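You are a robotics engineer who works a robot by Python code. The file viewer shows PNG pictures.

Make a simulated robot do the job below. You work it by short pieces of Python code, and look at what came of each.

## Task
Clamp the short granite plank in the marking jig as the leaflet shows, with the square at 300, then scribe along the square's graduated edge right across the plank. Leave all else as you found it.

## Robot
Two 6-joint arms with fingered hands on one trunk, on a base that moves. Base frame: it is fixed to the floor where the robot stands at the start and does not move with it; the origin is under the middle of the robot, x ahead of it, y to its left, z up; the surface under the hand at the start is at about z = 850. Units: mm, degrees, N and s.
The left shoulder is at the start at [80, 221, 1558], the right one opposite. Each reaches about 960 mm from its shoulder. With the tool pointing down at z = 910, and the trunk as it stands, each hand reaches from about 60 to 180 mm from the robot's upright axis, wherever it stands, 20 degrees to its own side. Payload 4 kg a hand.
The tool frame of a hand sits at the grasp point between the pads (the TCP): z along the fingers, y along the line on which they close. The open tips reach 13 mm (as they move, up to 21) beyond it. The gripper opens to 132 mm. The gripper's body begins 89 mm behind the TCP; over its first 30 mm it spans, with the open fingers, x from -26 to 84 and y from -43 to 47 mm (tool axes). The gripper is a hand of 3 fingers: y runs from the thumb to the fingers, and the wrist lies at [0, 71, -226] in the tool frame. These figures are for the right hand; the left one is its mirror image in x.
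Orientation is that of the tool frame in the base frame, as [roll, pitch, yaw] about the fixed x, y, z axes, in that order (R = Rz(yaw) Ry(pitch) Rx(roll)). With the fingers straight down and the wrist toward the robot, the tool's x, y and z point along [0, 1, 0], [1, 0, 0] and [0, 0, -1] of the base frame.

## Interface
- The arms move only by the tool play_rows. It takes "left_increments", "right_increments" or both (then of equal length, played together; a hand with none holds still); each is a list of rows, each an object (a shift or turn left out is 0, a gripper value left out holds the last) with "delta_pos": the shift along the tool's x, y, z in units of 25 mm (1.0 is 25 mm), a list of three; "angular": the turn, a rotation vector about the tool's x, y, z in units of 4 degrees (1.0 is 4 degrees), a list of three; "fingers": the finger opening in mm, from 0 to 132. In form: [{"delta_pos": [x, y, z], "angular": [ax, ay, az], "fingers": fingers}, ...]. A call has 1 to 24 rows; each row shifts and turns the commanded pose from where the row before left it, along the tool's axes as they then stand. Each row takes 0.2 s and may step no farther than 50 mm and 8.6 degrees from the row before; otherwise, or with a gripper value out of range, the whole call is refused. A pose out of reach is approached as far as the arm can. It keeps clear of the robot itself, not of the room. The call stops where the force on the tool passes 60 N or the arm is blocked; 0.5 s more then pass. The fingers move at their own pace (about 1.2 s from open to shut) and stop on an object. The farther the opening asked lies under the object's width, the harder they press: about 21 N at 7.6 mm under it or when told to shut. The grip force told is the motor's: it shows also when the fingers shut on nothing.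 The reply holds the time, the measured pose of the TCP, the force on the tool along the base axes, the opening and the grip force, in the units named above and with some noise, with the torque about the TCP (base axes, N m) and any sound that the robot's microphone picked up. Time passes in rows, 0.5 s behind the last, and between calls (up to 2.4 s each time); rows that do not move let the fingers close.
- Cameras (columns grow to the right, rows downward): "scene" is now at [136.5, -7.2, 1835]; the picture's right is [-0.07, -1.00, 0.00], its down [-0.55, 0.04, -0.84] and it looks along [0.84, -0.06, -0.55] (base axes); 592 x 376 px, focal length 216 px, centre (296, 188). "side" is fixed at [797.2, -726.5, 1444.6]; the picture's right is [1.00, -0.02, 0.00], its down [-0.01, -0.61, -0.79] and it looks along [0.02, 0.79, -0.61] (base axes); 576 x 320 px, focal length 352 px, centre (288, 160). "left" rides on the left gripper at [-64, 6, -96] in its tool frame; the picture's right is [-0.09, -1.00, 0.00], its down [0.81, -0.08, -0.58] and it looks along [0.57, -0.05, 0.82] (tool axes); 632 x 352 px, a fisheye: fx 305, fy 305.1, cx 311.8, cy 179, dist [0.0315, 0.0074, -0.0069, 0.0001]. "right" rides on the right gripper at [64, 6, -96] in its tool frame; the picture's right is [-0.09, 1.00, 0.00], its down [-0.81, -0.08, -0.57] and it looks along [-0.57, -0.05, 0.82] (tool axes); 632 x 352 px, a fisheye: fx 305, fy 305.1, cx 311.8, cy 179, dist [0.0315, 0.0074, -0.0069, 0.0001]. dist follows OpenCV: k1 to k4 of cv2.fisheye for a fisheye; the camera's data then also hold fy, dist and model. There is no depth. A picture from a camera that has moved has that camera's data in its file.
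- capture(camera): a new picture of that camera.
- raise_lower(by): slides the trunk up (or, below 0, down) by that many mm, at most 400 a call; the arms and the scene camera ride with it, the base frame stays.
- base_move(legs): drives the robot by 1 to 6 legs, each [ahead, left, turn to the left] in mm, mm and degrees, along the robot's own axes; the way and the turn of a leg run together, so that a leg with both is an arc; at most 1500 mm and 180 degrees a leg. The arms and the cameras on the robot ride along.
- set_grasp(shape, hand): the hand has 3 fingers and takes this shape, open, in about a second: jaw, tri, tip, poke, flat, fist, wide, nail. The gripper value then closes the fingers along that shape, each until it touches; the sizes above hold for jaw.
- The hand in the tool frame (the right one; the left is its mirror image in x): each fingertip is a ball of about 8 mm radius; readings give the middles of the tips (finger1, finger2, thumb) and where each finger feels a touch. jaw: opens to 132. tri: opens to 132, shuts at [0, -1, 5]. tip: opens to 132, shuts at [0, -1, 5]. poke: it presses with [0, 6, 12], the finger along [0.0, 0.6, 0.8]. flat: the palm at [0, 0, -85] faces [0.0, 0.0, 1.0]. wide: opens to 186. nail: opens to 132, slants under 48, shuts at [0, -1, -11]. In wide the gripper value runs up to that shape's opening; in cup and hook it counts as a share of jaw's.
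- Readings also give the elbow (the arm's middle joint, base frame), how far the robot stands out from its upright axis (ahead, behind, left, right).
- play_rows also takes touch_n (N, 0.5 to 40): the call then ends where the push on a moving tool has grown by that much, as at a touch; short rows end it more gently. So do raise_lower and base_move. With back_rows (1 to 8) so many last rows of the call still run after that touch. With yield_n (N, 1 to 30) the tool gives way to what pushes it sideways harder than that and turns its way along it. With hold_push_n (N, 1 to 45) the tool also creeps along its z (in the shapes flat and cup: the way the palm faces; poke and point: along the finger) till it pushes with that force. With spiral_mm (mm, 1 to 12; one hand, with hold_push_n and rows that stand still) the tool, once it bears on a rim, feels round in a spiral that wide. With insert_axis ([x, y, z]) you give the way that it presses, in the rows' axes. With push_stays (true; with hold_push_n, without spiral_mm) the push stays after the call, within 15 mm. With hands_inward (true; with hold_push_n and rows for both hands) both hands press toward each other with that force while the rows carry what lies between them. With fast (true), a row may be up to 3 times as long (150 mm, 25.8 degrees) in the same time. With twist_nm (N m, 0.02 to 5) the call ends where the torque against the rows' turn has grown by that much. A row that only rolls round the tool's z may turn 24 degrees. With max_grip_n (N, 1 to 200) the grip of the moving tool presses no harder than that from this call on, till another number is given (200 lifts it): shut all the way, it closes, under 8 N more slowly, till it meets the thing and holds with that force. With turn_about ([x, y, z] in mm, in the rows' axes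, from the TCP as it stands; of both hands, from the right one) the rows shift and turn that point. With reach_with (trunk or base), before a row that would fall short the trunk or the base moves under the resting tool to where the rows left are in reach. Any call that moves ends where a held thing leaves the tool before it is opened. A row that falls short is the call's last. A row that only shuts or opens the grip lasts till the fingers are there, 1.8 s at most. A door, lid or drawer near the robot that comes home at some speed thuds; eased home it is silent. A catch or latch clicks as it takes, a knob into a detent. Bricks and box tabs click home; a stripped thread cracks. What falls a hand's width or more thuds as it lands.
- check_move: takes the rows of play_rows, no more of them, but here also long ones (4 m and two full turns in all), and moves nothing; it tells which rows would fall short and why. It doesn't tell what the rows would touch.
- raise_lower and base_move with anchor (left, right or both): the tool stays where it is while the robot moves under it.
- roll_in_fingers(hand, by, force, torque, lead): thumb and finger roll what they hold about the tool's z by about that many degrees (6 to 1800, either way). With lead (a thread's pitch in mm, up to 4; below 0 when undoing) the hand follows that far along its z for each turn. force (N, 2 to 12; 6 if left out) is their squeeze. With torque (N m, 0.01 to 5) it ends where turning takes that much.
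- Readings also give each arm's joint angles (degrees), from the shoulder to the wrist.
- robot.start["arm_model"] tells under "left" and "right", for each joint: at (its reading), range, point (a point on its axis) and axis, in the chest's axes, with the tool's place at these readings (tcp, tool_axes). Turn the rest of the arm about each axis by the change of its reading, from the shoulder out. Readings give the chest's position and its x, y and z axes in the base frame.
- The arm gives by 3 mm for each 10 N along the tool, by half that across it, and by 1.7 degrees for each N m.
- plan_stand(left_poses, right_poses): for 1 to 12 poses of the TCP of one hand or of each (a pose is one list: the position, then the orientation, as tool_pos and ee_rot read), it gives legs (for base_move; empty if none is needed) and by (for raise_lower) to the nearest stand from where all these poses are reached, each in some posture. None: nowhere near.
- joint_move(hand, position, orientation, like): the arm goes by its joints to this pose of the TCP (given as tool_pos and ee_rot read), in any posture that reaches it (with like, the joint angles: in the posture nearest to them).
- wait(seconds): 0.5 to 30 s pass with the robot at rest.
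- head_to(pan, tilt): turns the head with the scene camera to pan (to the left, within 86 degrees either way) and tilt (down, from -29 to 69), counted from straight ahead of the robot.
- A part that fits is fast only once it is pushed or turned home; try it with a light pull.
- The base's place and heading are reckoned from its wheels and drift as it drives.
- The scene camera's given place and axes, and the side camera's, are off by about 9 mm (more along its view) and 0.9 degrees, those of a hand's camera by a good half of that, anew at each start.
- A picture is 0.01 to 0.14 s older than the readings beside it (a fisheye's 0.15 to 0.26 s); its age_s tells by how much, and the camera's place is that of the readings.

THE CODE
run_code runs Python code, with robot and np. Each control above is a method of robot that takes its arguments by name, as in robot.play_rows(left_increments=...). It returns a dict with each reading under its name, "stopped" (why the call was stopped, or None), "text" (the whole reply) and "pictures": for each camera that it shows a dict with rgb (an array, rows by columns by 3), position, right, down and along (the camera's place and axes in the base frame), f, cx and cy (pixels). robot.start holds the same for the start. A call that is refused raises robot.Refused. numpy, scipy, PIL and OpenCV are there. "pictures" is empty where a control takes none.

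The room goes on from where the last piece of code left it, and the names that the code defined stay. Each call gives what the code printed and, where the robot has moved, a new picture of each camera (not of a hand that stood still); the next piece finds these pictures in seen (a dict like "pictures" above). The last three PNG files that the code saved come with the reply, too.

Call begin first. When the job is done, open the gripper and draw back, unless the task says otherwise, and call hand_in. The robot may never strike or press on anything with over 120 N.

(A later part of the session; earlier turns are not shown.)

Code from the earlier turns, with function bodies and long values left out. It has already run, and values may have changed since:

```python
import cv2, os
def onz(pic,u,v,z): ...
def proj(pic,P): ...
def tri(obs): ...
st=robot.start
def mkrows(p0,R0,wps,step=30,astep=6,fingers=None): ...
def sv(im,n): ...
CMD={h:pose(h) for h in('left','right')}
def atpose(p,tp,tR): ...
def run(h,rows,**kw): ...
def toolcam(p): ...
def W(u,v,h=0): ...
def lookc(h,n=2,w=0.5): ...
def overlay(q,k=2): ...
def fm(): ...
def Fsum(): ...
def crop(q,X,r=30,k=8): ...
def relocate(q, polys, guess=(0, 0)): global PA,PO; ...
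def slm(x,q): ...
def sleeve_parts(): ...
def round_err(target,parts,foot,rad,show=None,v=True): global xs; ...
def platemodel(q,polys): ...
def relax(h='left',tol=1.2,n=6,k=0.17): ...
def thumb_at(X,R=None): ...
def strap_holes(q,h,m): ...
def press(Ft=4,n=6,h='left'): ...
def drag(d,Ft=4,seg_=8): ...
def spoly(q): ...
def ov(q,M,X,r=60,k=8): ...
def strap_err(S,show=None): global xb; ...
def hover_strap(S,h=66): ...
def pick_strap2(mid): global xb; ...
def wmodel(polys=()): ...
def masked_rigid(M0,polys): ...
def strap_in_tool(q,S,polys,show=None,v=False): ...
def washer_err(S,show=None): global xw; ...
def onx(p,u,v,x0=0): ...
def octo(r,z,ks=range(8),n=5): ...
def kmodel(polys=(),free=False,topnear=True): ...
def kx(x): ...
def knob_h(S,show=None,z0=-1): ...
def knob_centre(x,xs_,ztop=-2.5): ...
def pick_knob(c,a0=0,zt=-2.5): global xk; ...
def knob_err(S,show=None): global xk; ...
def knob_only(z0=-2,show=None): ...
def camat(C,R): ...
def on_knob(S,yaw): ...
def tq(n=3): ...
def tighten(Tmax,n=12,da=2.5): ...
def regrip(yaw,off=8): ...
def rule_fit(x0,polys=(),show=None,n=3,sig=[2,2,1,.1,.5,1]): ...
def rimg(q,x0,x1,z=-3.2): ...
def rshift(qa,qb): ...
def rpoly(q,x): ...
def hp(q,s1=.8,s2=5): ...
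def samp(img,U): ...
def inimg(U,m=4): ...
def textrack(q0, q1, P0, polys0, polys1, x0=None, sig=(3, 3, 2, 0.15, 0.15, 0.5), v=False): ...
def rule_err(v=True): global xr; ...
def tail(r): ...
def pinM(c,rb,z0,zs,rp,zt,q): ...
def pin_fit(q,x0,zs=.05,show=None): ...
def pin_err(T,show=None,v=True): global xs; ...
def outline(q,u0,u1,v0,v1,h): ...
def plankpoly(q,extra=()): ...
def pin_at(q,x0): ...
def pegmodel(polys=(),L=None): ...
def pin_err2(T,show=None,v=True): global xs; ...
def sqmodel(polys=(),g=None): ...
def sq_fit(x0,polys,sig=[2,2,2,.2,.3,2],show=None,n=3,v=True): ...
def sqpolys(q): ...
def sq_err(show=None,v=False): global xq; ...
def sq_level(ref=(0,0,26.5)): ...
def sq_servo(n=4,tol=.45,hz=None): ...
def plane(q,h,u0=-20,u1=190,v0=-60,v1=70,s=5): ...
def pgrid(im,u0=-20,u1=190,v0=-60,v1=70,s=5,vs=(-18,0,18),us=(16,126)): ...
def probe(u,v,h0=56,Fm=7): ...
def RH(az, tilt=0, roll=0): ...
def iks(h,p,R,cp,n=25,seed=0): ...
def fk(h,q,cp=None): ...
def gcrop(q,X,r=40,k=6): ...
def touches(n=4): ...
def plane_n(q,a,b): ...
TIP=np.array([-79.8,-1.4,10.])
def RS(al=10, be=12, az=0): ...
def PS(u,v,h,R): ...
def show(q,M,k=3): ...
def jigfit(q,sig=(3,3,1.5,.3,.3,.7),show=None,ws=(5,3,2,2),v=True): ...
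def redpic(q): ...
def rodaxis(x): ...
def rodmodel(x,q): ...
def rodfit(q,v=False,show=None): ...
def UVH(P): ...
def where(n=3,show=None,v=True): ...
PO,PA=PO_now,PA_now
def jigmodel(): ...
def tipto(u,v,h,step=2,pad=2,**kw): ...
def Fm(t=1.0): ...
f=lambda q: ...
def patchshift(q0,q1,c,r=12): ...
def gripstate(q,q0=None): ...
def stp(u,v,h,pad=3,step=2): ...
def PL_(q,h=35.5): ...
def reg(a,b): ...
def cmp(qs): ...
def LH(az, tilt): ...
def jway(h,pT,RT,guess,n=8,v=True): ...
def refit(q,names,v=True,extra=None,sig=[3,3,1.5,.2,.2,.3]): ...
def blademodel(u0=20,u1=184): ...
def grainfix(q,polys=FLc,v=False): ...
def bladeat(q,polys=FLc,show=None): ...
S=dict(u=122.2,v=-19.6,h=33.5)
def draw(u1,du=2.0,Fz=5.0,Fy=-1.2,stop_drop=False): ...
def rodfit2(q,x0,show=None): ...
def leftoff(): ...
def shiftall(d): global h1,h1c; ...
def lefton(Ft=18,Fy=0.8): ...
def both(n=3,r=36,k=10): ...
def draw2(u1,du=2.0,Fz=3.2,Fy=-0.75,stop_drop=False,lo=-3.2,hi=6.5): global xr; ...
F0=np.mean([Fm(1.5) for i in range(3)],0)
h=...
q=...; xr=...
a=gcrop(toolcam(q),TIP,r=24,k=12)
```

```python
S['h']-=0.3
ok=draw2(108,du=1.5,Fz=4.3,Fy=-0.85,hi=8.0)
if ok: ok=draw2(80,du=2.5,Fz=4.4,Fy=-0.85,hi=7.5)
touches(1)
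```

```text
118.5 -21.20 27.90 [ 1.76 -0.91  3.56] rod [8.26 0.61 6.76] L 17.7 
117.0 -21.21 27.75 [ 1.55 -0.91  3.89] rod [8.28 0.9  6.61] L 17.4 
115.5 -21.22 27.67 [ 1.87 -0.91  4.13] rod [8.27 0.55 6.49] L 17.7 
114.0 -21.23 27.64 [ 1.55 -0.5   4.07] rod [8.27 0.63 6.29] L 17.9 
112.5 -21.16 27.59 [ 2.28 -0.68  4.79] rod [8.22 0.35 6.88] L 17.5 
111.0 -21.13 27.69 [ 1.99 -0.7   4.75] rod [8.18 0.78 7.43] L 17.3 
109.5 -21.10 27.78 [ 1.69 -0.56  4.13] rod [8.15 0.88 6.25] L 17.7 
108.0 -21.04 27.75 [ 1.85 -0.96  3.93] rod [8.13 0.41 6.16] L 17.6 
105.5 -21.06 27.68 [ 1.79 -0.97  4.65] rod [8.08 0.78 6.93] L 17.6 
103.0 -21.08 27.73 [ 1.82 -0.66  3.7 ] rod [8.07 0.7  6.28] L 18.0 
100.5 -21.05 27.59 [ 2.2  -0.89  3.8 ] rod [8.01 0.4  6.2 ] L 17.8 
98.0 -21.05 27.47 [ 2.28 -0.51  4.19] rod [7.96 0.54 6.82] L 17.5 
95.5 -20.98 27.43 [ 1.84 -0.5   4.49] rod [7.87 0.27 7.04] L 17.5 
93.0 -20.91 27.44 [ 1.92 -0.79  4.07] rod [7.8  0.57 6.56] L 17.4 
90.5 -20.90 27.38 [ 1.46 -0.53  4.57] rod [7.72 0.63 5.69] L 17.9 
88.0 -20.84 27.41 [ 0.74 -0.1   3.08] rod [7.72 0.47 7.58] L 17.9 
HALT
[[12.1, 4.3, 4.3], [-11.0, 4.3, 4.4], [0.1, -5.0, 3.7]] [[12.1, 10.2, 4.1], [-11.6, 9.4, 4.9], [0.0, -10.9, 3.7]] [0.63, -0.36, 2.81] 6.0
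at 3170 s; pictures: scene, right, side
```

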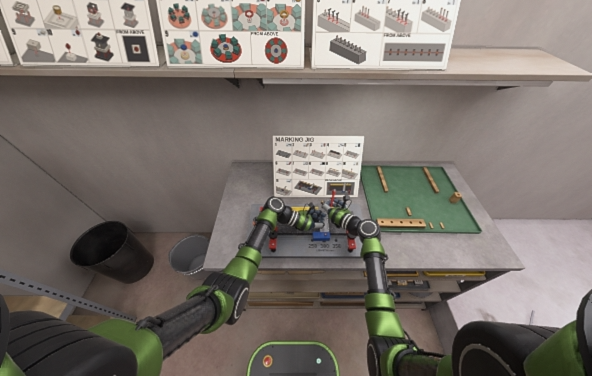

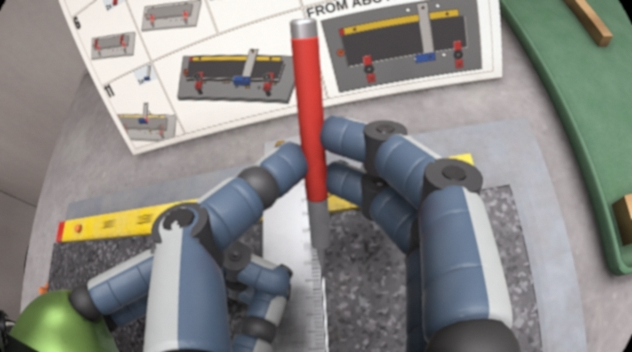

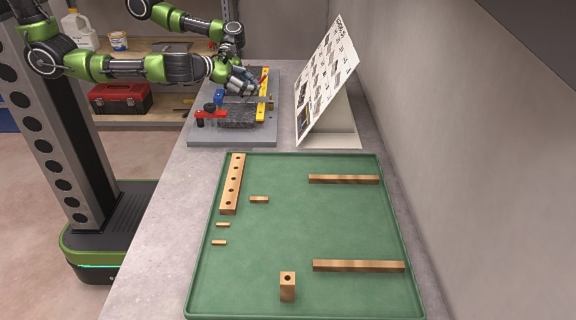

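```python
q=lookc('right',n=3);xr,t=rodfit2(q,xr);print(xr,t)
p,R=CMD['right'];treal=t+[0.7,0,1.5];Ptip=p+R@treal
R_=RS(20.5,11);p1=Ptip-R_@treal
run('right',mkrows(p,R,[(p1,R_)],1.5,0.75)+[{}]*3)
S['u'],S['v'],S['h']=UVH(p1+R_@TIP);print(S,np.array(st['right_mean force'])-F0)
for i in range(4):
    F=np.array(st['right_mean force'])-F0
    if abs(F[2]-4.0)<0.8:break
    S['h']+=np.clip((F[2]-4)*.3,-.6,.6);stp(S['u'],S['v'],S['h'],pad=4)
q=lookc('right',n=2);xr,t=rodfit2(q,xr);print(xr,t)
ok=draw2(60,du=2.5,Fz=4.2,Fy=-0.85,lo=1.5,hi=9)
```

```text
[ 4.25 -1.49  7.71  0.47  7.73] [-79.01  -2.97  -3.56]
{'u': np.float64(88.70277511781745), 'v': np.float64(-21.03831841918703), 'h': np.float64(28.454838035933676)} [ 1.65 -0.3   4.85]
(np.float64(88.7), np.float64(-21.0), np.float64(28.7)) [ 90.39 -20.64  28.75] [ 0.46 -0.12  3.02] 
(np.float64(88.7), np.float64(-21.0), np.float64(28.4)) [ 90.39 -20.64  28.65] [0.58 0.41 3.14] 
(np.float64(88.7), np.float64(-21.0), np.float64(28.2)) [ 90.65 -20.88  28.41] [0.26 0.17 2.61] 
(np.float64(88.7), np.float64(-21.0), np.float64(27.7)) [ 91.75 -22.12  28.32] [ 1.24 -0.2   3.48] 
[ 4.38 -1.48  7.8   1.39  9.21] [-78.55  -4.28  -5.57]
86.2 -21.04 27.74 [ 1.78 -0.51  4.15] rod [7.84 1.   8.08] L 17.3 
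83.7 -20.97 27.74 [0.69 0.24 3.2 ] rod [7.85 0.92 8.56] L 17.0 
81.2 -20.75 27.54 [ 0.94 -0.25  3.09] rod [ 7.6   0.54 10.93] L 17.3 
HALT
at 3182 s; pictures: scene, right, side
```

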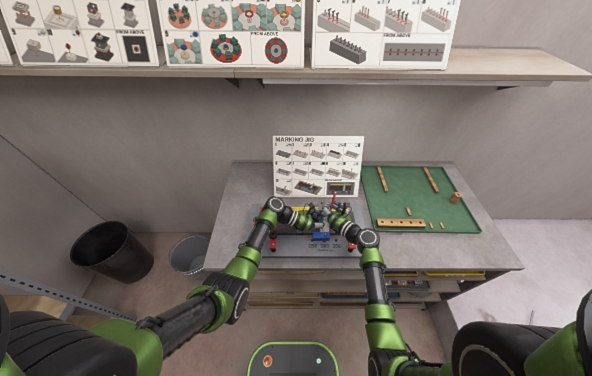

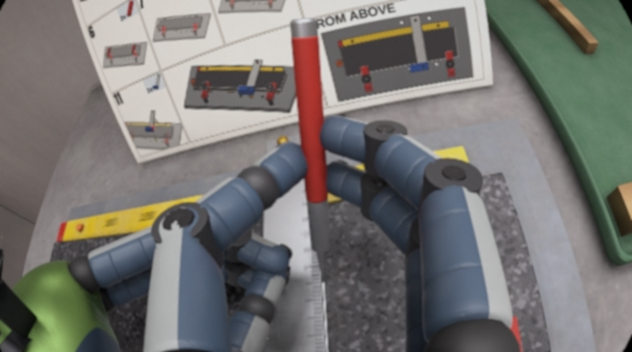

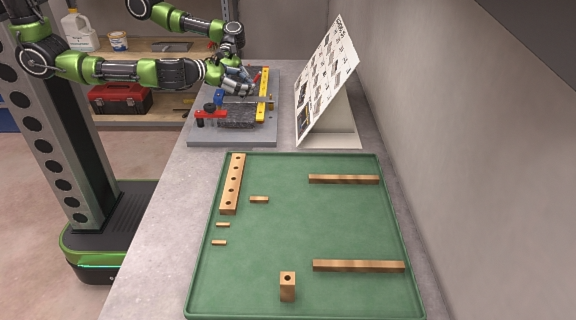

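```python
stp(S['u'],S['v']-.3,S['h']+4);stp(S['u']+3,S['v']-4,S['h']+16)
tipto(95,-44,60,step=4,touch_n=3);m3=lookc('right',n=6);xr,t=rodfit2(m3,xr);print(xr,t);touches(2)
tipto(45,-44,60,step=6,touch_n=3);m4=lookc('right',n=6)
sv(np.hstack([cv2.resize(q['rgb'][170:352,250:360],None,fx=7,fy=7,interpolation=cv2.INTER_CUBIC) for q in(m3,m4)]),'a.png')
```

```text
(np.float64(81.2), np.float64(-21.1), np.float64(31.5)) [ 85.58 -21.23  30.51] [ 0.01 -0.27 -0.19] 
(np.float64(84.2), np.float64(-24.8), np.float64(43.5)) [ 88.54 -24.28  43.21] [ 0.23 -0.33  0.23] 
[ 4.03 -1.61  7.57 -0.32  6.45] [-79.45  -1.92  -1.88]
[[11.9, 4.0, 4.2], [-11.9, 3.6, 4.4], [-0.2, -5.2, 3.4]] [[12.1, 10.2, 4.1], [-12.5, 9.4, 6.1], [0.0, -10.9, 3.7]] [-0.16, -0.1, -0.21] 5.5
at 3192 s; pictures: scene, right, side, a.png
```

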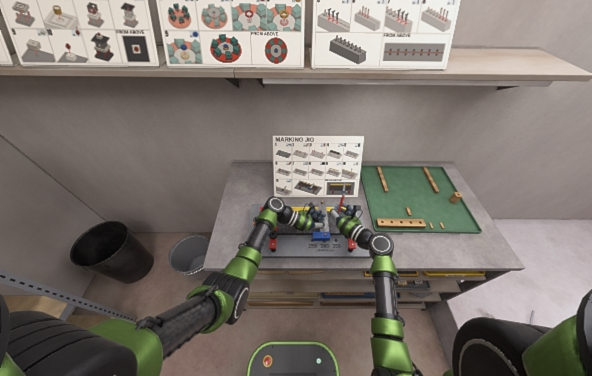

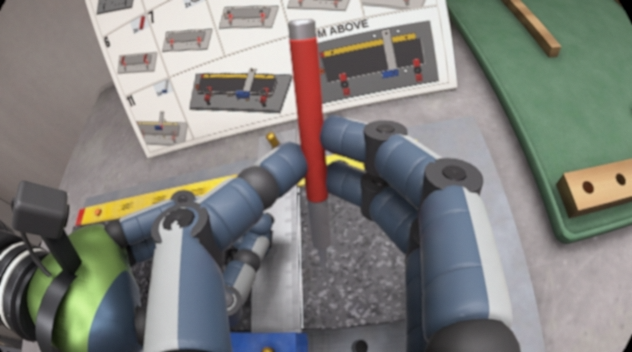

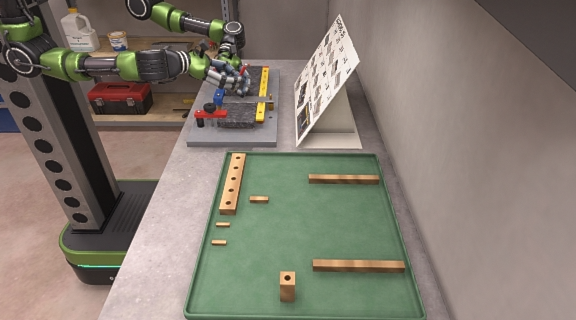

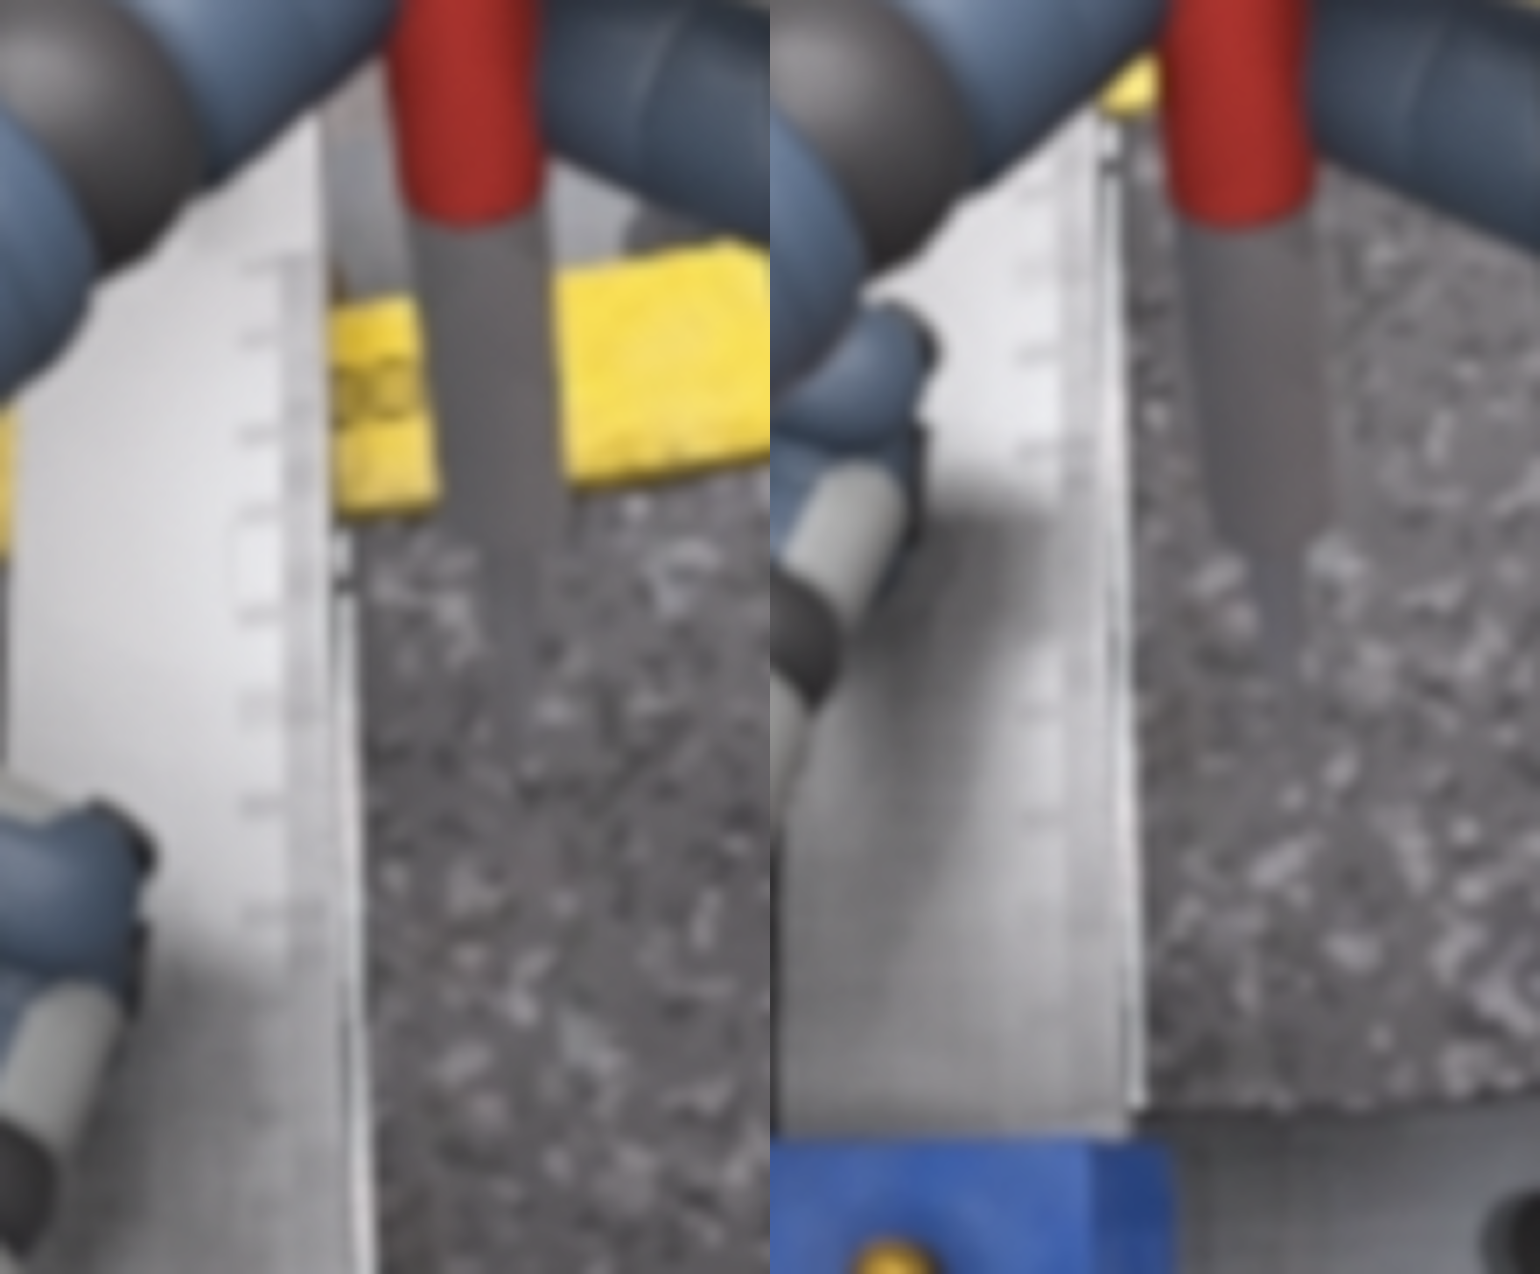

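```python
p,R=CMD['right']
TIP=np.array([-79.0,-1.9,-0.3]);R_=RS(14,11)
tipto(100,-40,62,step=5,touch_n=3);tipto(124,-27,46,step=4,touch_n=3);tipto(120,-22,39,step=1.5,pad=3)
F0=np.mean([Fm(1.5) for i in range(3)],0);print(F0)
g27,h27=both()
```

```text
[ 0.09  0.01 -0.53]
blade near 0.94 far 0.38 cc 0.86 dpose [3.78 4.54 2.5 ]
{'f1': (1.75, 0.0), 'f2': (0.25, -0.25), 'th': (-1.0, 1.25), 'cap': (-1.0, -4.5), 'ring': (-0.25, 2.75)}
[ 4.02 -1.56  7.72  0.46  8.1 ] [-79.17  -3.02  -4.09] [-0.09 -0.17 -0.16] [ 0.28 -0.02 17.41]
at 3205 s; pictures: scene, right, side, a.png
```

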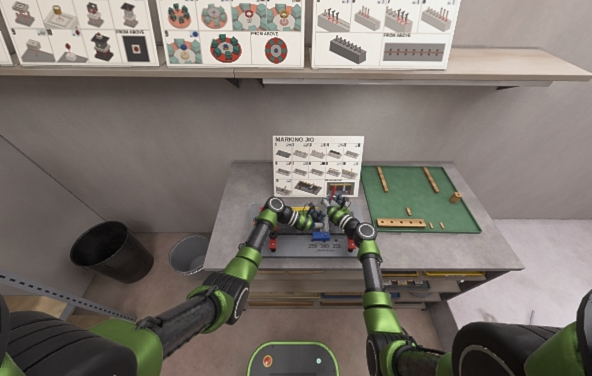

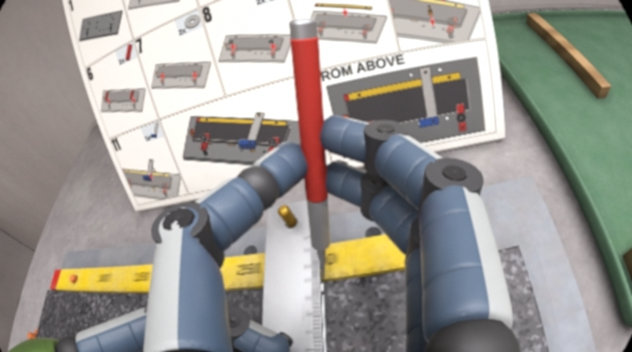

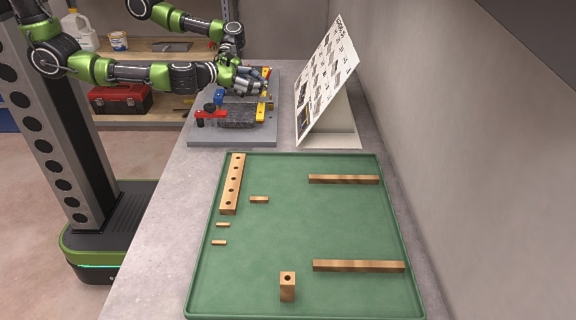

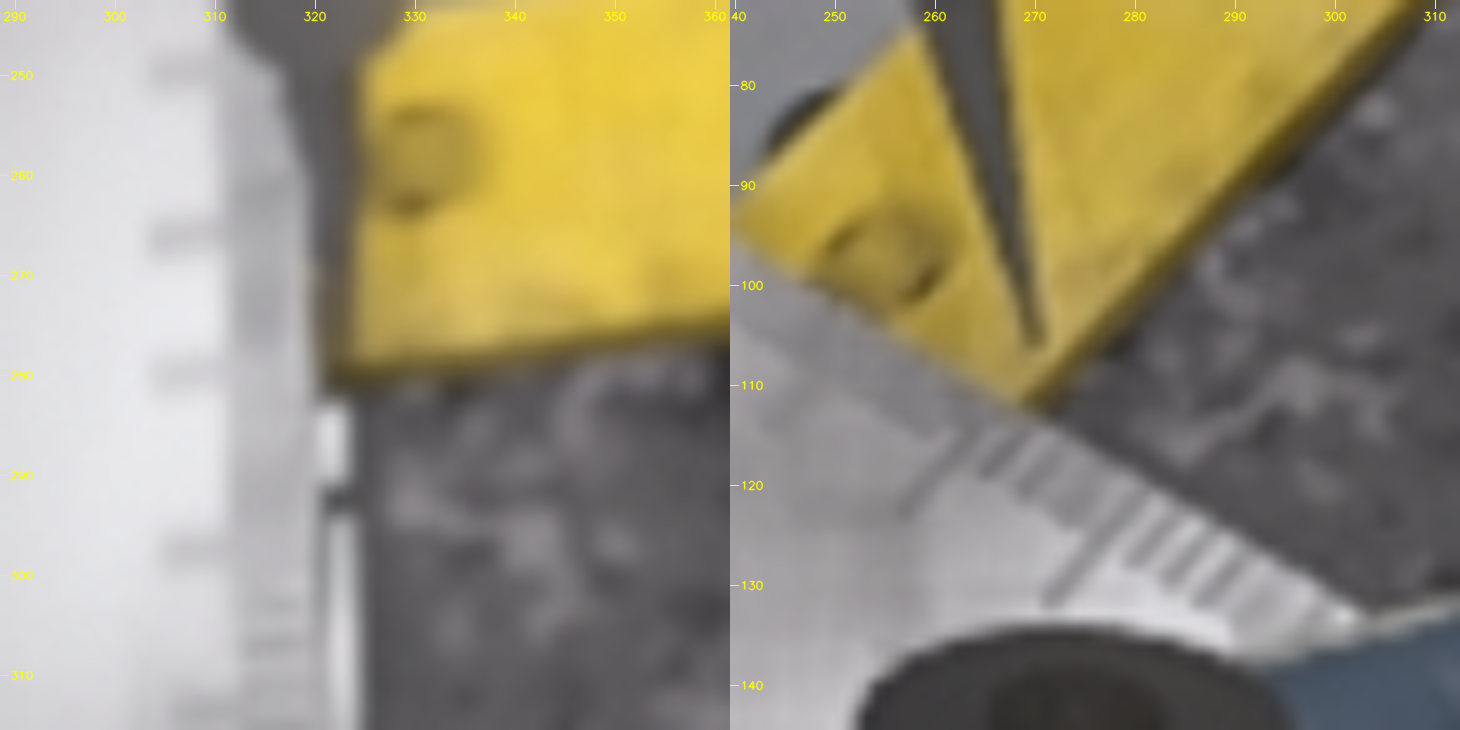

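```python
def tip3(qr,ql,pr,pl,corner):
    # corner: pixel in the right picture of the line's middle at the plank's far edge
    d=W(126,-18.7,35.5)-onz(qr,*corner,PO[2]+35.5);q2=atpose(qr,qr['tp']+d,qr['tR'])
    X,e=tri([(q2,*pr),(ql,*pl)]);print(UVH(X),e,'gap at',UVH(onz(q2,322.4,292.5,PO[2]+35.5)),UVH(onz(ql,275,106.5,PO[2]+35.5)));return UVH(X)
X=tip3(g27,h27,(322.3,280.5),(270.2,106.8),(321.7,280.3));print(proj(toolcam(g27),np.array([-79.17,-3.02,-4.09])))
```

```text
[124.78 -20.    40.03] [array([-0.3, -0.8]), array([0.8, 0.5])] gap at [118.29 -18.77  35.5 ] [125.53 -24.37  35.5 ]
[323.4  284.25]
at 3205 s; pictures: none, as the robot has not moved
```

```python
stp(118.2,-21.2,38.5)
h=38.5
for i in range(14):
    h-=0.6;F=stp(118.2,-21.2,h,pad=3)
    if F[2]>0.9 or h<32.4:break
S.update(u=118.2,v=-21.2,h=h)
g28,h28=both()
```

```text
(118.2, -21.2, 38.5) [121.37 -21.88  38.11] [0.04 0.22 0.07] 
(118.2, -21.2, 37.9) [122.45 -20.86  35.61] [-0.31  0.4   0.03] 
(118.2, -21.2, 37.3) [122.45 -20.86  35.61] [-0.18 -0.14  0.05] 
(118.2, -21.2, 36.7) [120.78 -22.09  36.21] [ 0.24 -0.1   0.09] 
(118.2, -21.2, 36.1) [121.68 -22.18  34.61] [-0.39  0.01 -0.24] 
(118.2, -21.2, 35.5) [121.68 -22.08  34.71] [-0.5   0.05  0.21] 
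(118.2, -21.2, 34.9) [122.26 -21.07  34.31] [-0.08  0.04 -0.16] 
(118.2, -21.2, 34.3) [122.46 -21.36  34.21] [-0.19 -0.13 -0.23] 
(118.2, -21.2, 33.7) [120.57 -21.9   33.11] [0.18 0.42 1.03] 
blade near 0.95 far 0.20 cc 0.57 dpose [4.   4.4  2.27]
{'f1': (2.0, 0.0), 'f2': (0.25, -0.5), 'th': (-1.0, 1.0), 'cap': (1.5, -5.75), 'ring': (-0.5, 3.0)}
[ 4.19 -1.39  7.8   1.51  9.99] [-78.55  -4.36  -6.68] [ 0.51 -0.41  0.72] [-0.14 -0.16 17.29]
at 3214 s; pictures: scene, right, side, a.png
```

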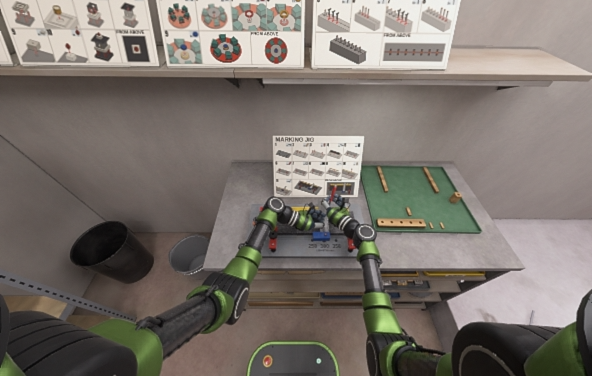

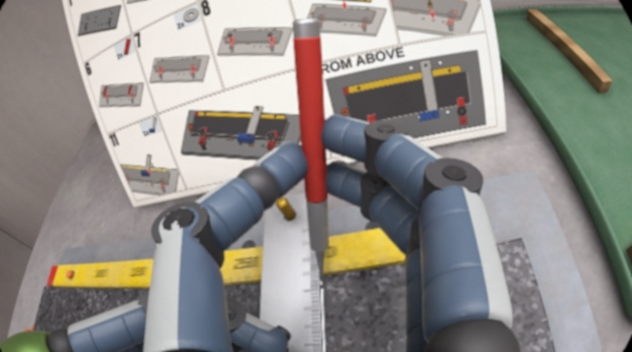

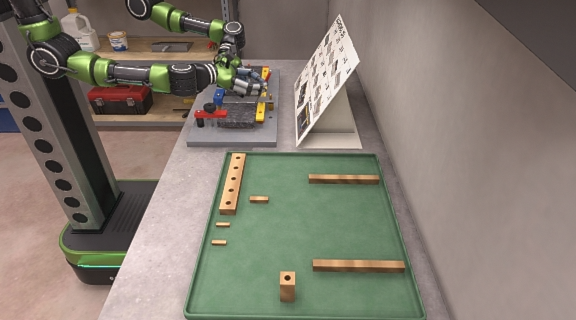

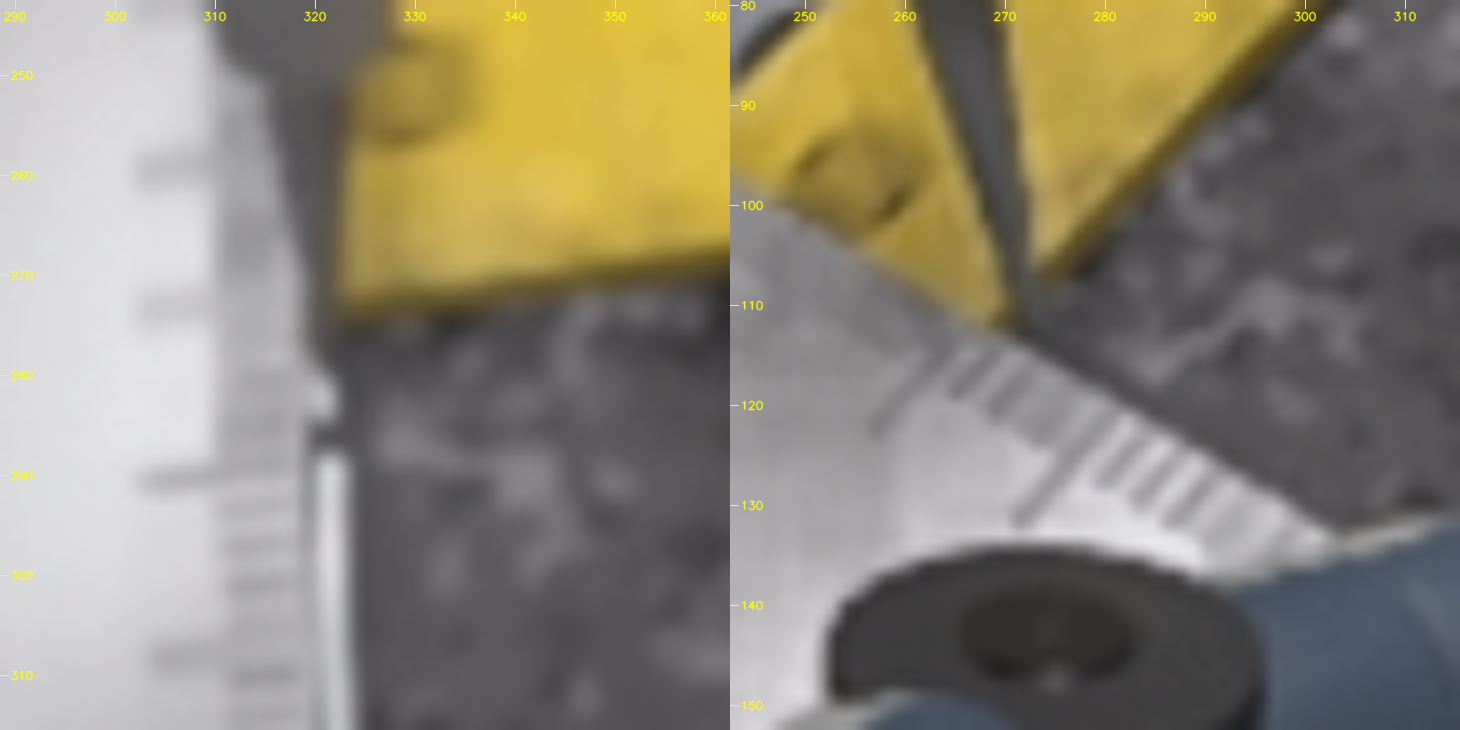

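```python
def relean(al,t):
    global R_
    p,R=CMD['right'];treal=t+[0.7,0,1.5];Ptip=p+R@treal
    R_=RS(al,11);p1=Ptip-R_@treal
    run('right',mkrows(p,R,[(p1,R_)],1.5,0.75)+[{}]*3)
    S['u'],S['v'],S['h']=[float(a) for a in UVH(p1+R_@TIP)];print(S,np.array(st['right_mean force'])-F0)
xr,t=rodfit2(g28,xr)
relean(9,t)
ims=[]
def peek():
    global xr,t
    q=lookc('right',n=2);xr,t=rodfit2(q,xr);print('   ',xr,np.array(st['right_mean force'])-F0);ims.append(gcrop(toolcam(q),np.array([-79,-3,-6.]),r=18,k=9));sv(np.hstack(ims[-6:]),'a.png')
peek()
S['u']+=1.5;stp(S['u'],S['v'],S['h']);peek()
```

```text
{'u': 118.40361722245584, 'v': -21.273794463262657, 'h': 34.07963960233451} [-0.26 -0.06  0.23]
    [ 4.21 -1.34  7.48  1.09  9.09] [-0.13  0.22 -0.22]
(119.9, -21.3, 34.1) [121.35 -22.47  33.7 ] [ 0.27 -0.09  0.2 ] 
    [ 4.3  -1.34  7.26  1.11  8.51] [-0.01 -0.35  0.08]
at 3218 s; pictures: scene, right, side, a.png
```

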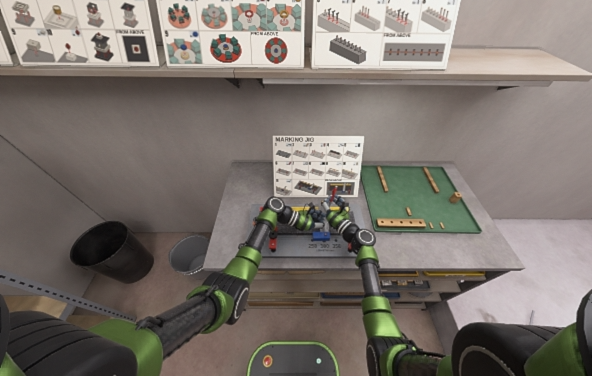

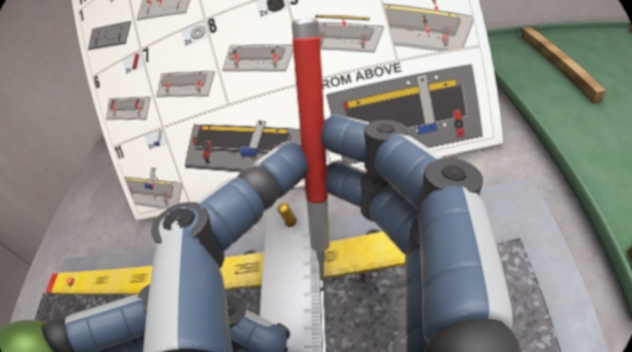

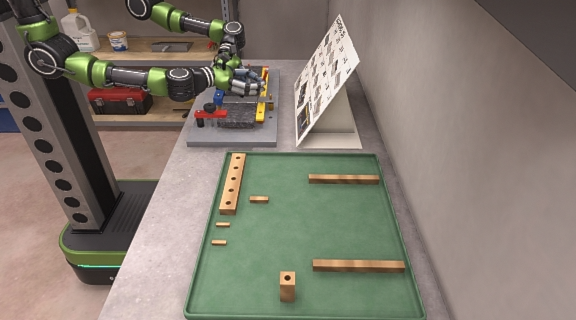

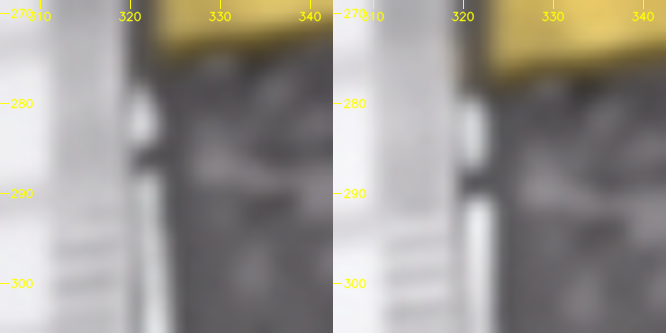

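```python
S['u']-=1.3;S['v']+=0.2;stp(S['u'],S['v'],S['h']);ims=[]
for i in range(9):
    S['h']-=0.55;S['u']-=0.1;F=stp(S['u'],S['v'],S['h'],pad=3);peek()
    if F[2]>4.2 or xr[4]>13.5 or S['h']<29.6:break
```

```text
(118.6, -21.1, 34.1) [120.14 -22.19  33.3 ] [ 0.16  0.01 -0.19] 
(118.5, -21.1, 33.5) [122.22 -21.05  33.4 ] [-0.04 -0.31 -0.01] 
    [ 4.27 -1.31  7.42  1.16  9.35] [-0.08 -0.08  0.43]
(118.4, -21.1, 33.0) [122.22 -21.05  33.4 ] [0.11 0.17 0.15] 
    [ 4.28 -1.31  7.42  1.16  9.33] [-0.14 -0.1   0.19]
(118.3, -21.1, 32.4) [122.73 -21.54  31.7 ] [ 0.63 -0.36  2.  ] 
    [ 4.48 -1.3   7.57  1.45 10.88] [ 0.56 -0.62  3.53]
(118.2, -21.1, 31.9) [122.76 -21.78  31.42] [ 0.99 -0.4   4.22] 
    [ 4.54 -1.31  7.68  1.71 11.33] [ 1.01 -0.57  3.93]
at 3225 s; pictures: scene, side, a.png
```

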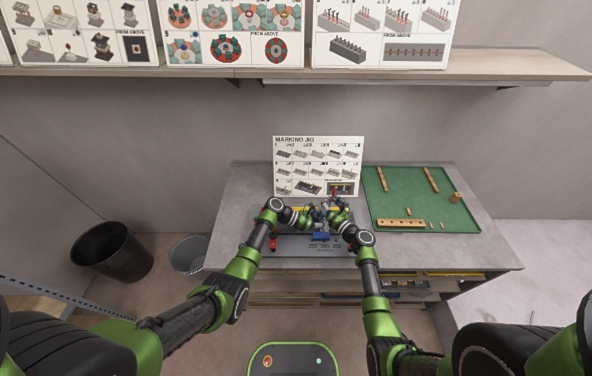

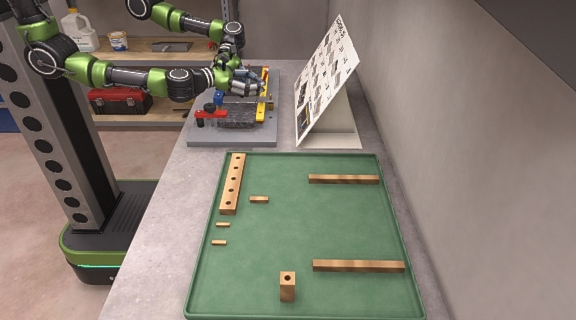

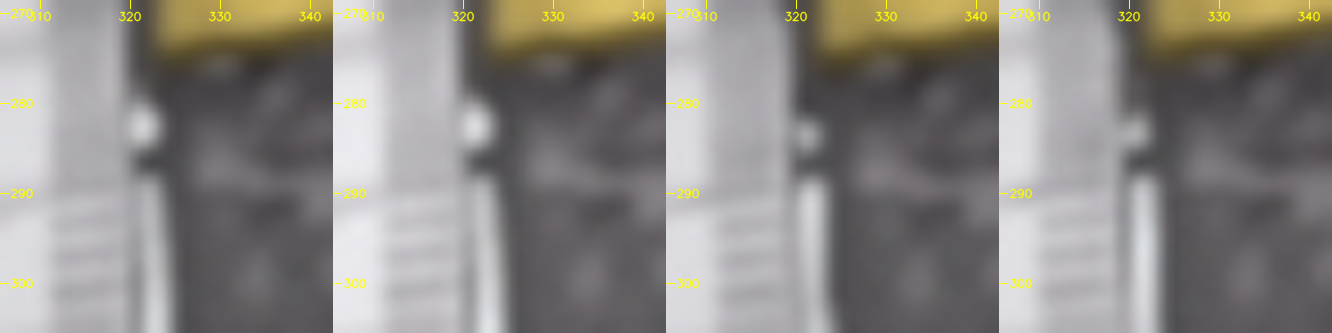

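```python
ims=[]
S['u']-=7;S['h']-=0.25;F=stp(S['u'],S['v'],S['h'],pad=3,step=1.4);peek()
if 3.2<F[2]<7.5 and xr[4]>4:
    S['u']-=5;S['h']+=np.clip((F[2]-4.8)*.25,-.4,.5);F=stp(S['u'],S['v'],S['h'],pad=3,step=1.25);peek()
```

```text
(111.2, -21.1, 31.6) [115.48 -21.76  33.89] [ 2.2  -1.07  6.81] 
    [ 4.53 -1.39  7.78  1.87  6.73] [ 2.46 -1.09  6.3 ]
!! off [ 3.54 -0.98  3.84]
(106.2, -21.1, np.float64(32.1)) [110.43 -21.89  35.85] [ 2.5  -1.37  6.27] 
    [ 4.41 -1.54  7.69  1.16  2.67] [ 2.02 -1.11  6.22]
at 3230 s; pictures: scene, right, side, a.png
```

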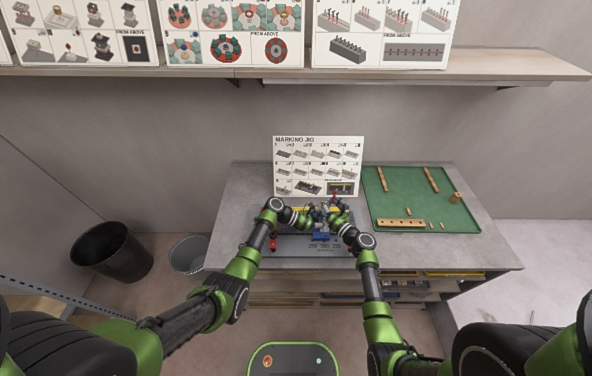

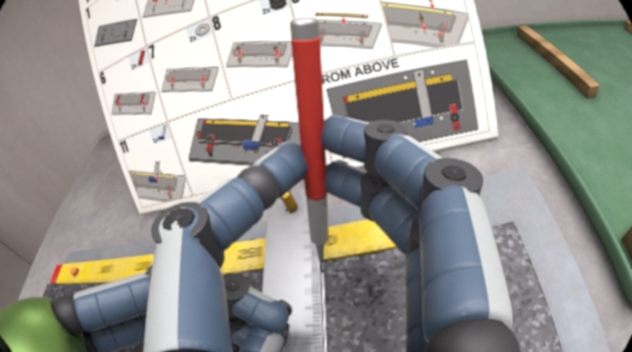

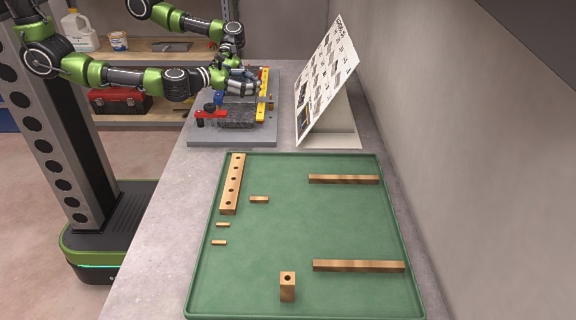

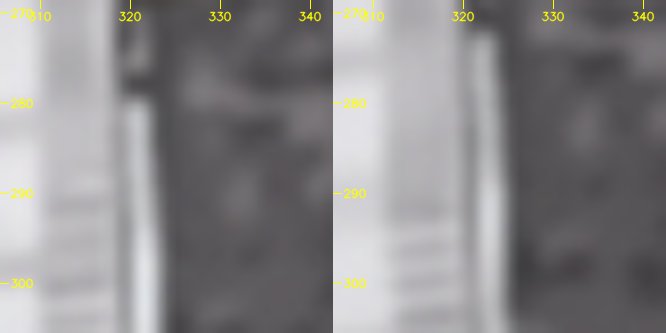

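```python
ims=[]
def peek():
    global xr,t
    q=lookc('right',n=2);xr,t=rodfit2(q,xr);P=q['tp']+q['tR']@t
    # the point's place from the picture: distance to the plank's far edge
    col=q['rgb'][215:310,330:338].astype(float).mean(1);y=col[:,0]-col[:,2];k=np.where(y>45)[0];row=215+k.max()+1.5 if len(k) else np.nan
    u=126+UVH(onz(q,*proj(toolcam(q),t+[0.7,0,1.5]),PO[2]+35.5))[0]-UVH(onz(q,334,row,PO[2]+35.5))[0]
    print('    rod',xr[2:],'F',np.array(st['right_mean force'])-F0,'point u %.1f'%u);ims.append(gcrop(toolcam(q),t,r=18,k=9));sv(np.hstack(ims[-6:]),'a.png');return u
u0=peek();al=9
for i in range(9):
    al+=1.5;F=np.array(st['right_mean force'])-F0
    p,R=CMD['right'];treal=t+[0.7,0,1.5];Ptip=p+R@treal+[0,0,np.clip((F[2]-5.6)*.25,-.5,.4)]
    R_=RS(al,11);p1=Ptip-R_@treal;run('right',mkrows(p,R,[(p1,R_)],1.5,0.75)+[{}]*2);S['u'],S['v'],S['h']=[float(a) for a in UVH(p1+R_@TIP)]
    print(al,end='');u=peek()
    if u<u0-1.5 or xr[4]>9:break
```

```text
rod [7.64 1.19 2.71] F [ 2.41 -1.04  6.54] point u 119.3
10.5    rod [7.41 1.3  2.16] F [ 2.59 -1.47  7.92] point u 119.4
12.0    rod [7.56 1.01 3.39] F [ 2.06 -1.86  5.54] point u 117.9
13.5    rod [7.68 1.67 3.96] F [ 2.22 -0.97  5.92] point u 117.5
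at 3234 s; pictures: scene, right, side, a.png
```

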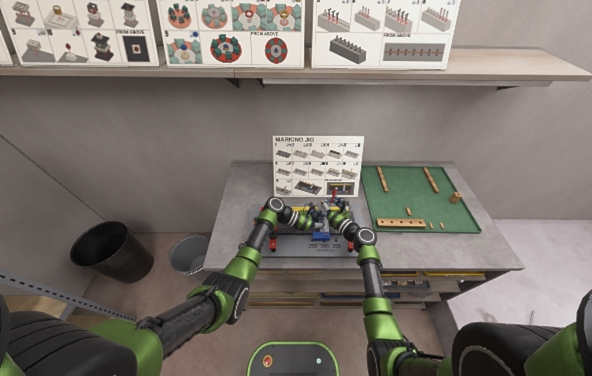

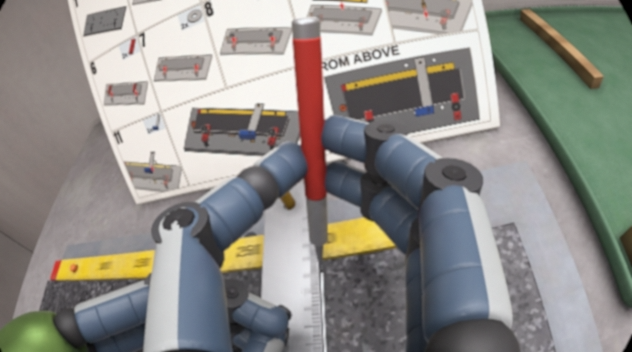

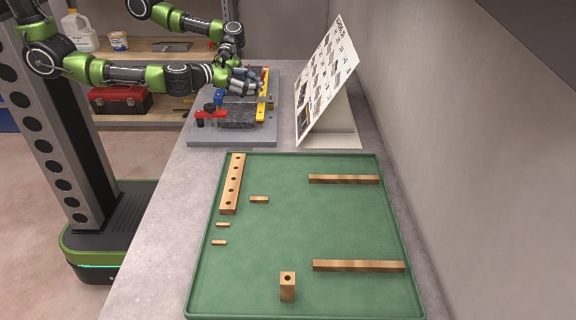

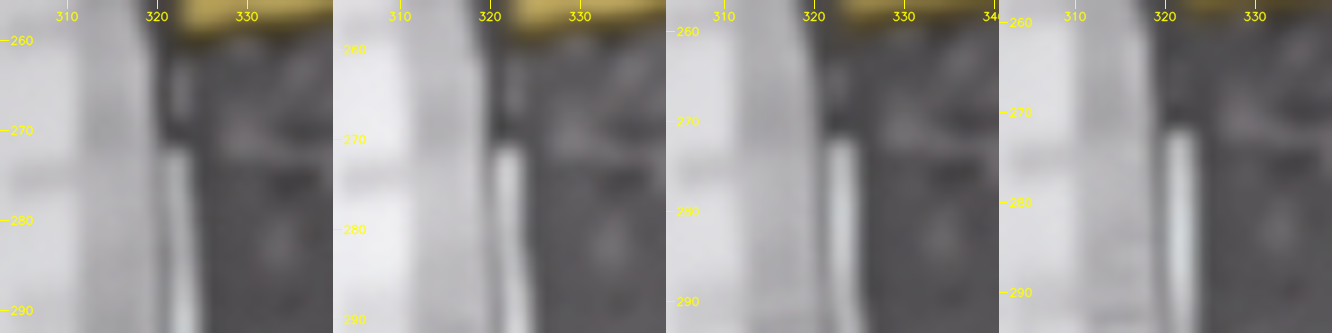

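```python
for i in range(12):
    al=min(al+1.5,21);F=np.array(st['right_mean force'])-F0
    p,R=CMD['right'];treal=t+[0.7,0,1.5];Ptip=p+R@treal+(W(-1.2,0,0)-W(0,0,0))+[0,np.clip((F[1]+1.0)*.2,-.3,.2),np.clip((F[2]-5.4)*.25,-.55,.4)]
    R_=RS(al,11);p1=Ptip-R_@treal;run('right',mkrows(p,R,[(p1,R_)],1.5,0.75)+[{}]*2);S['u'],S['v'],S['h']=[float(a) for a in UVH(p1+R_@TIP)]
    print(al,end='');u=peek()
    if u<110 or xr[4]>10 or xr[4]<-3:break
```

```text
15.0    rod [7.77 0.97 9.54] F [0.14 0.58 0.53] point u 108.0
at 3236 s; pictures: scene, side, a.png
```

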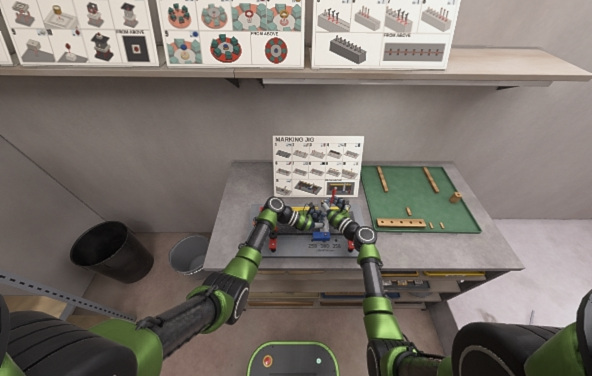

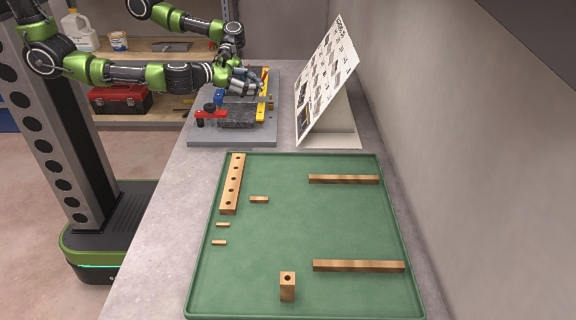

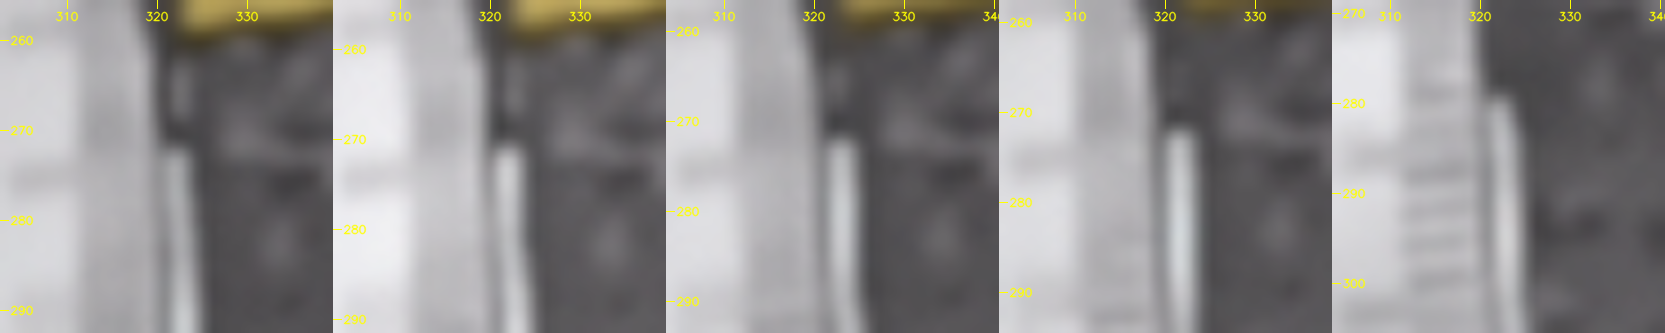

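```python
stp(S['u'],S['v']-.3,S['h']+4);stp(S['u']+3,S['v']-4,S['h']+14)
tipto(122,-36,52,step=4,touch_n=3);m5=lookc('right',n=8);xr,t=rodfit2(m5,xr);print(xr,t);touches(2)
sv(gcrop(m5,W(112,-19,35.5),r=32,k=15),'a.png')
```

```text
(105.1, -21.5, 37.4) [107.89 -21.73  38.35] [-0.12  0.06  0.09] 
(108.1, -25.2, 47.4) [112.08 -26.86  47.45] [ 0.05 -0.26  0.05] 
[ 4.14 -1.53  7.64  0.79  8.38] [-78.98  -3.47  -4.55]
[[11.8, 5.2, 3.8], [-11.6, 3.6, 4.2], [-0.0, -4.8, 3.6]] [[12.0, 10.4, 4.2], [-12.6, 9.5, 4.4], [0.0, -10.9, 3.7]] [-0.05, 0.06, -0.34] 6.1
at 3242 s; pictures: scene, right, side, a.png
```

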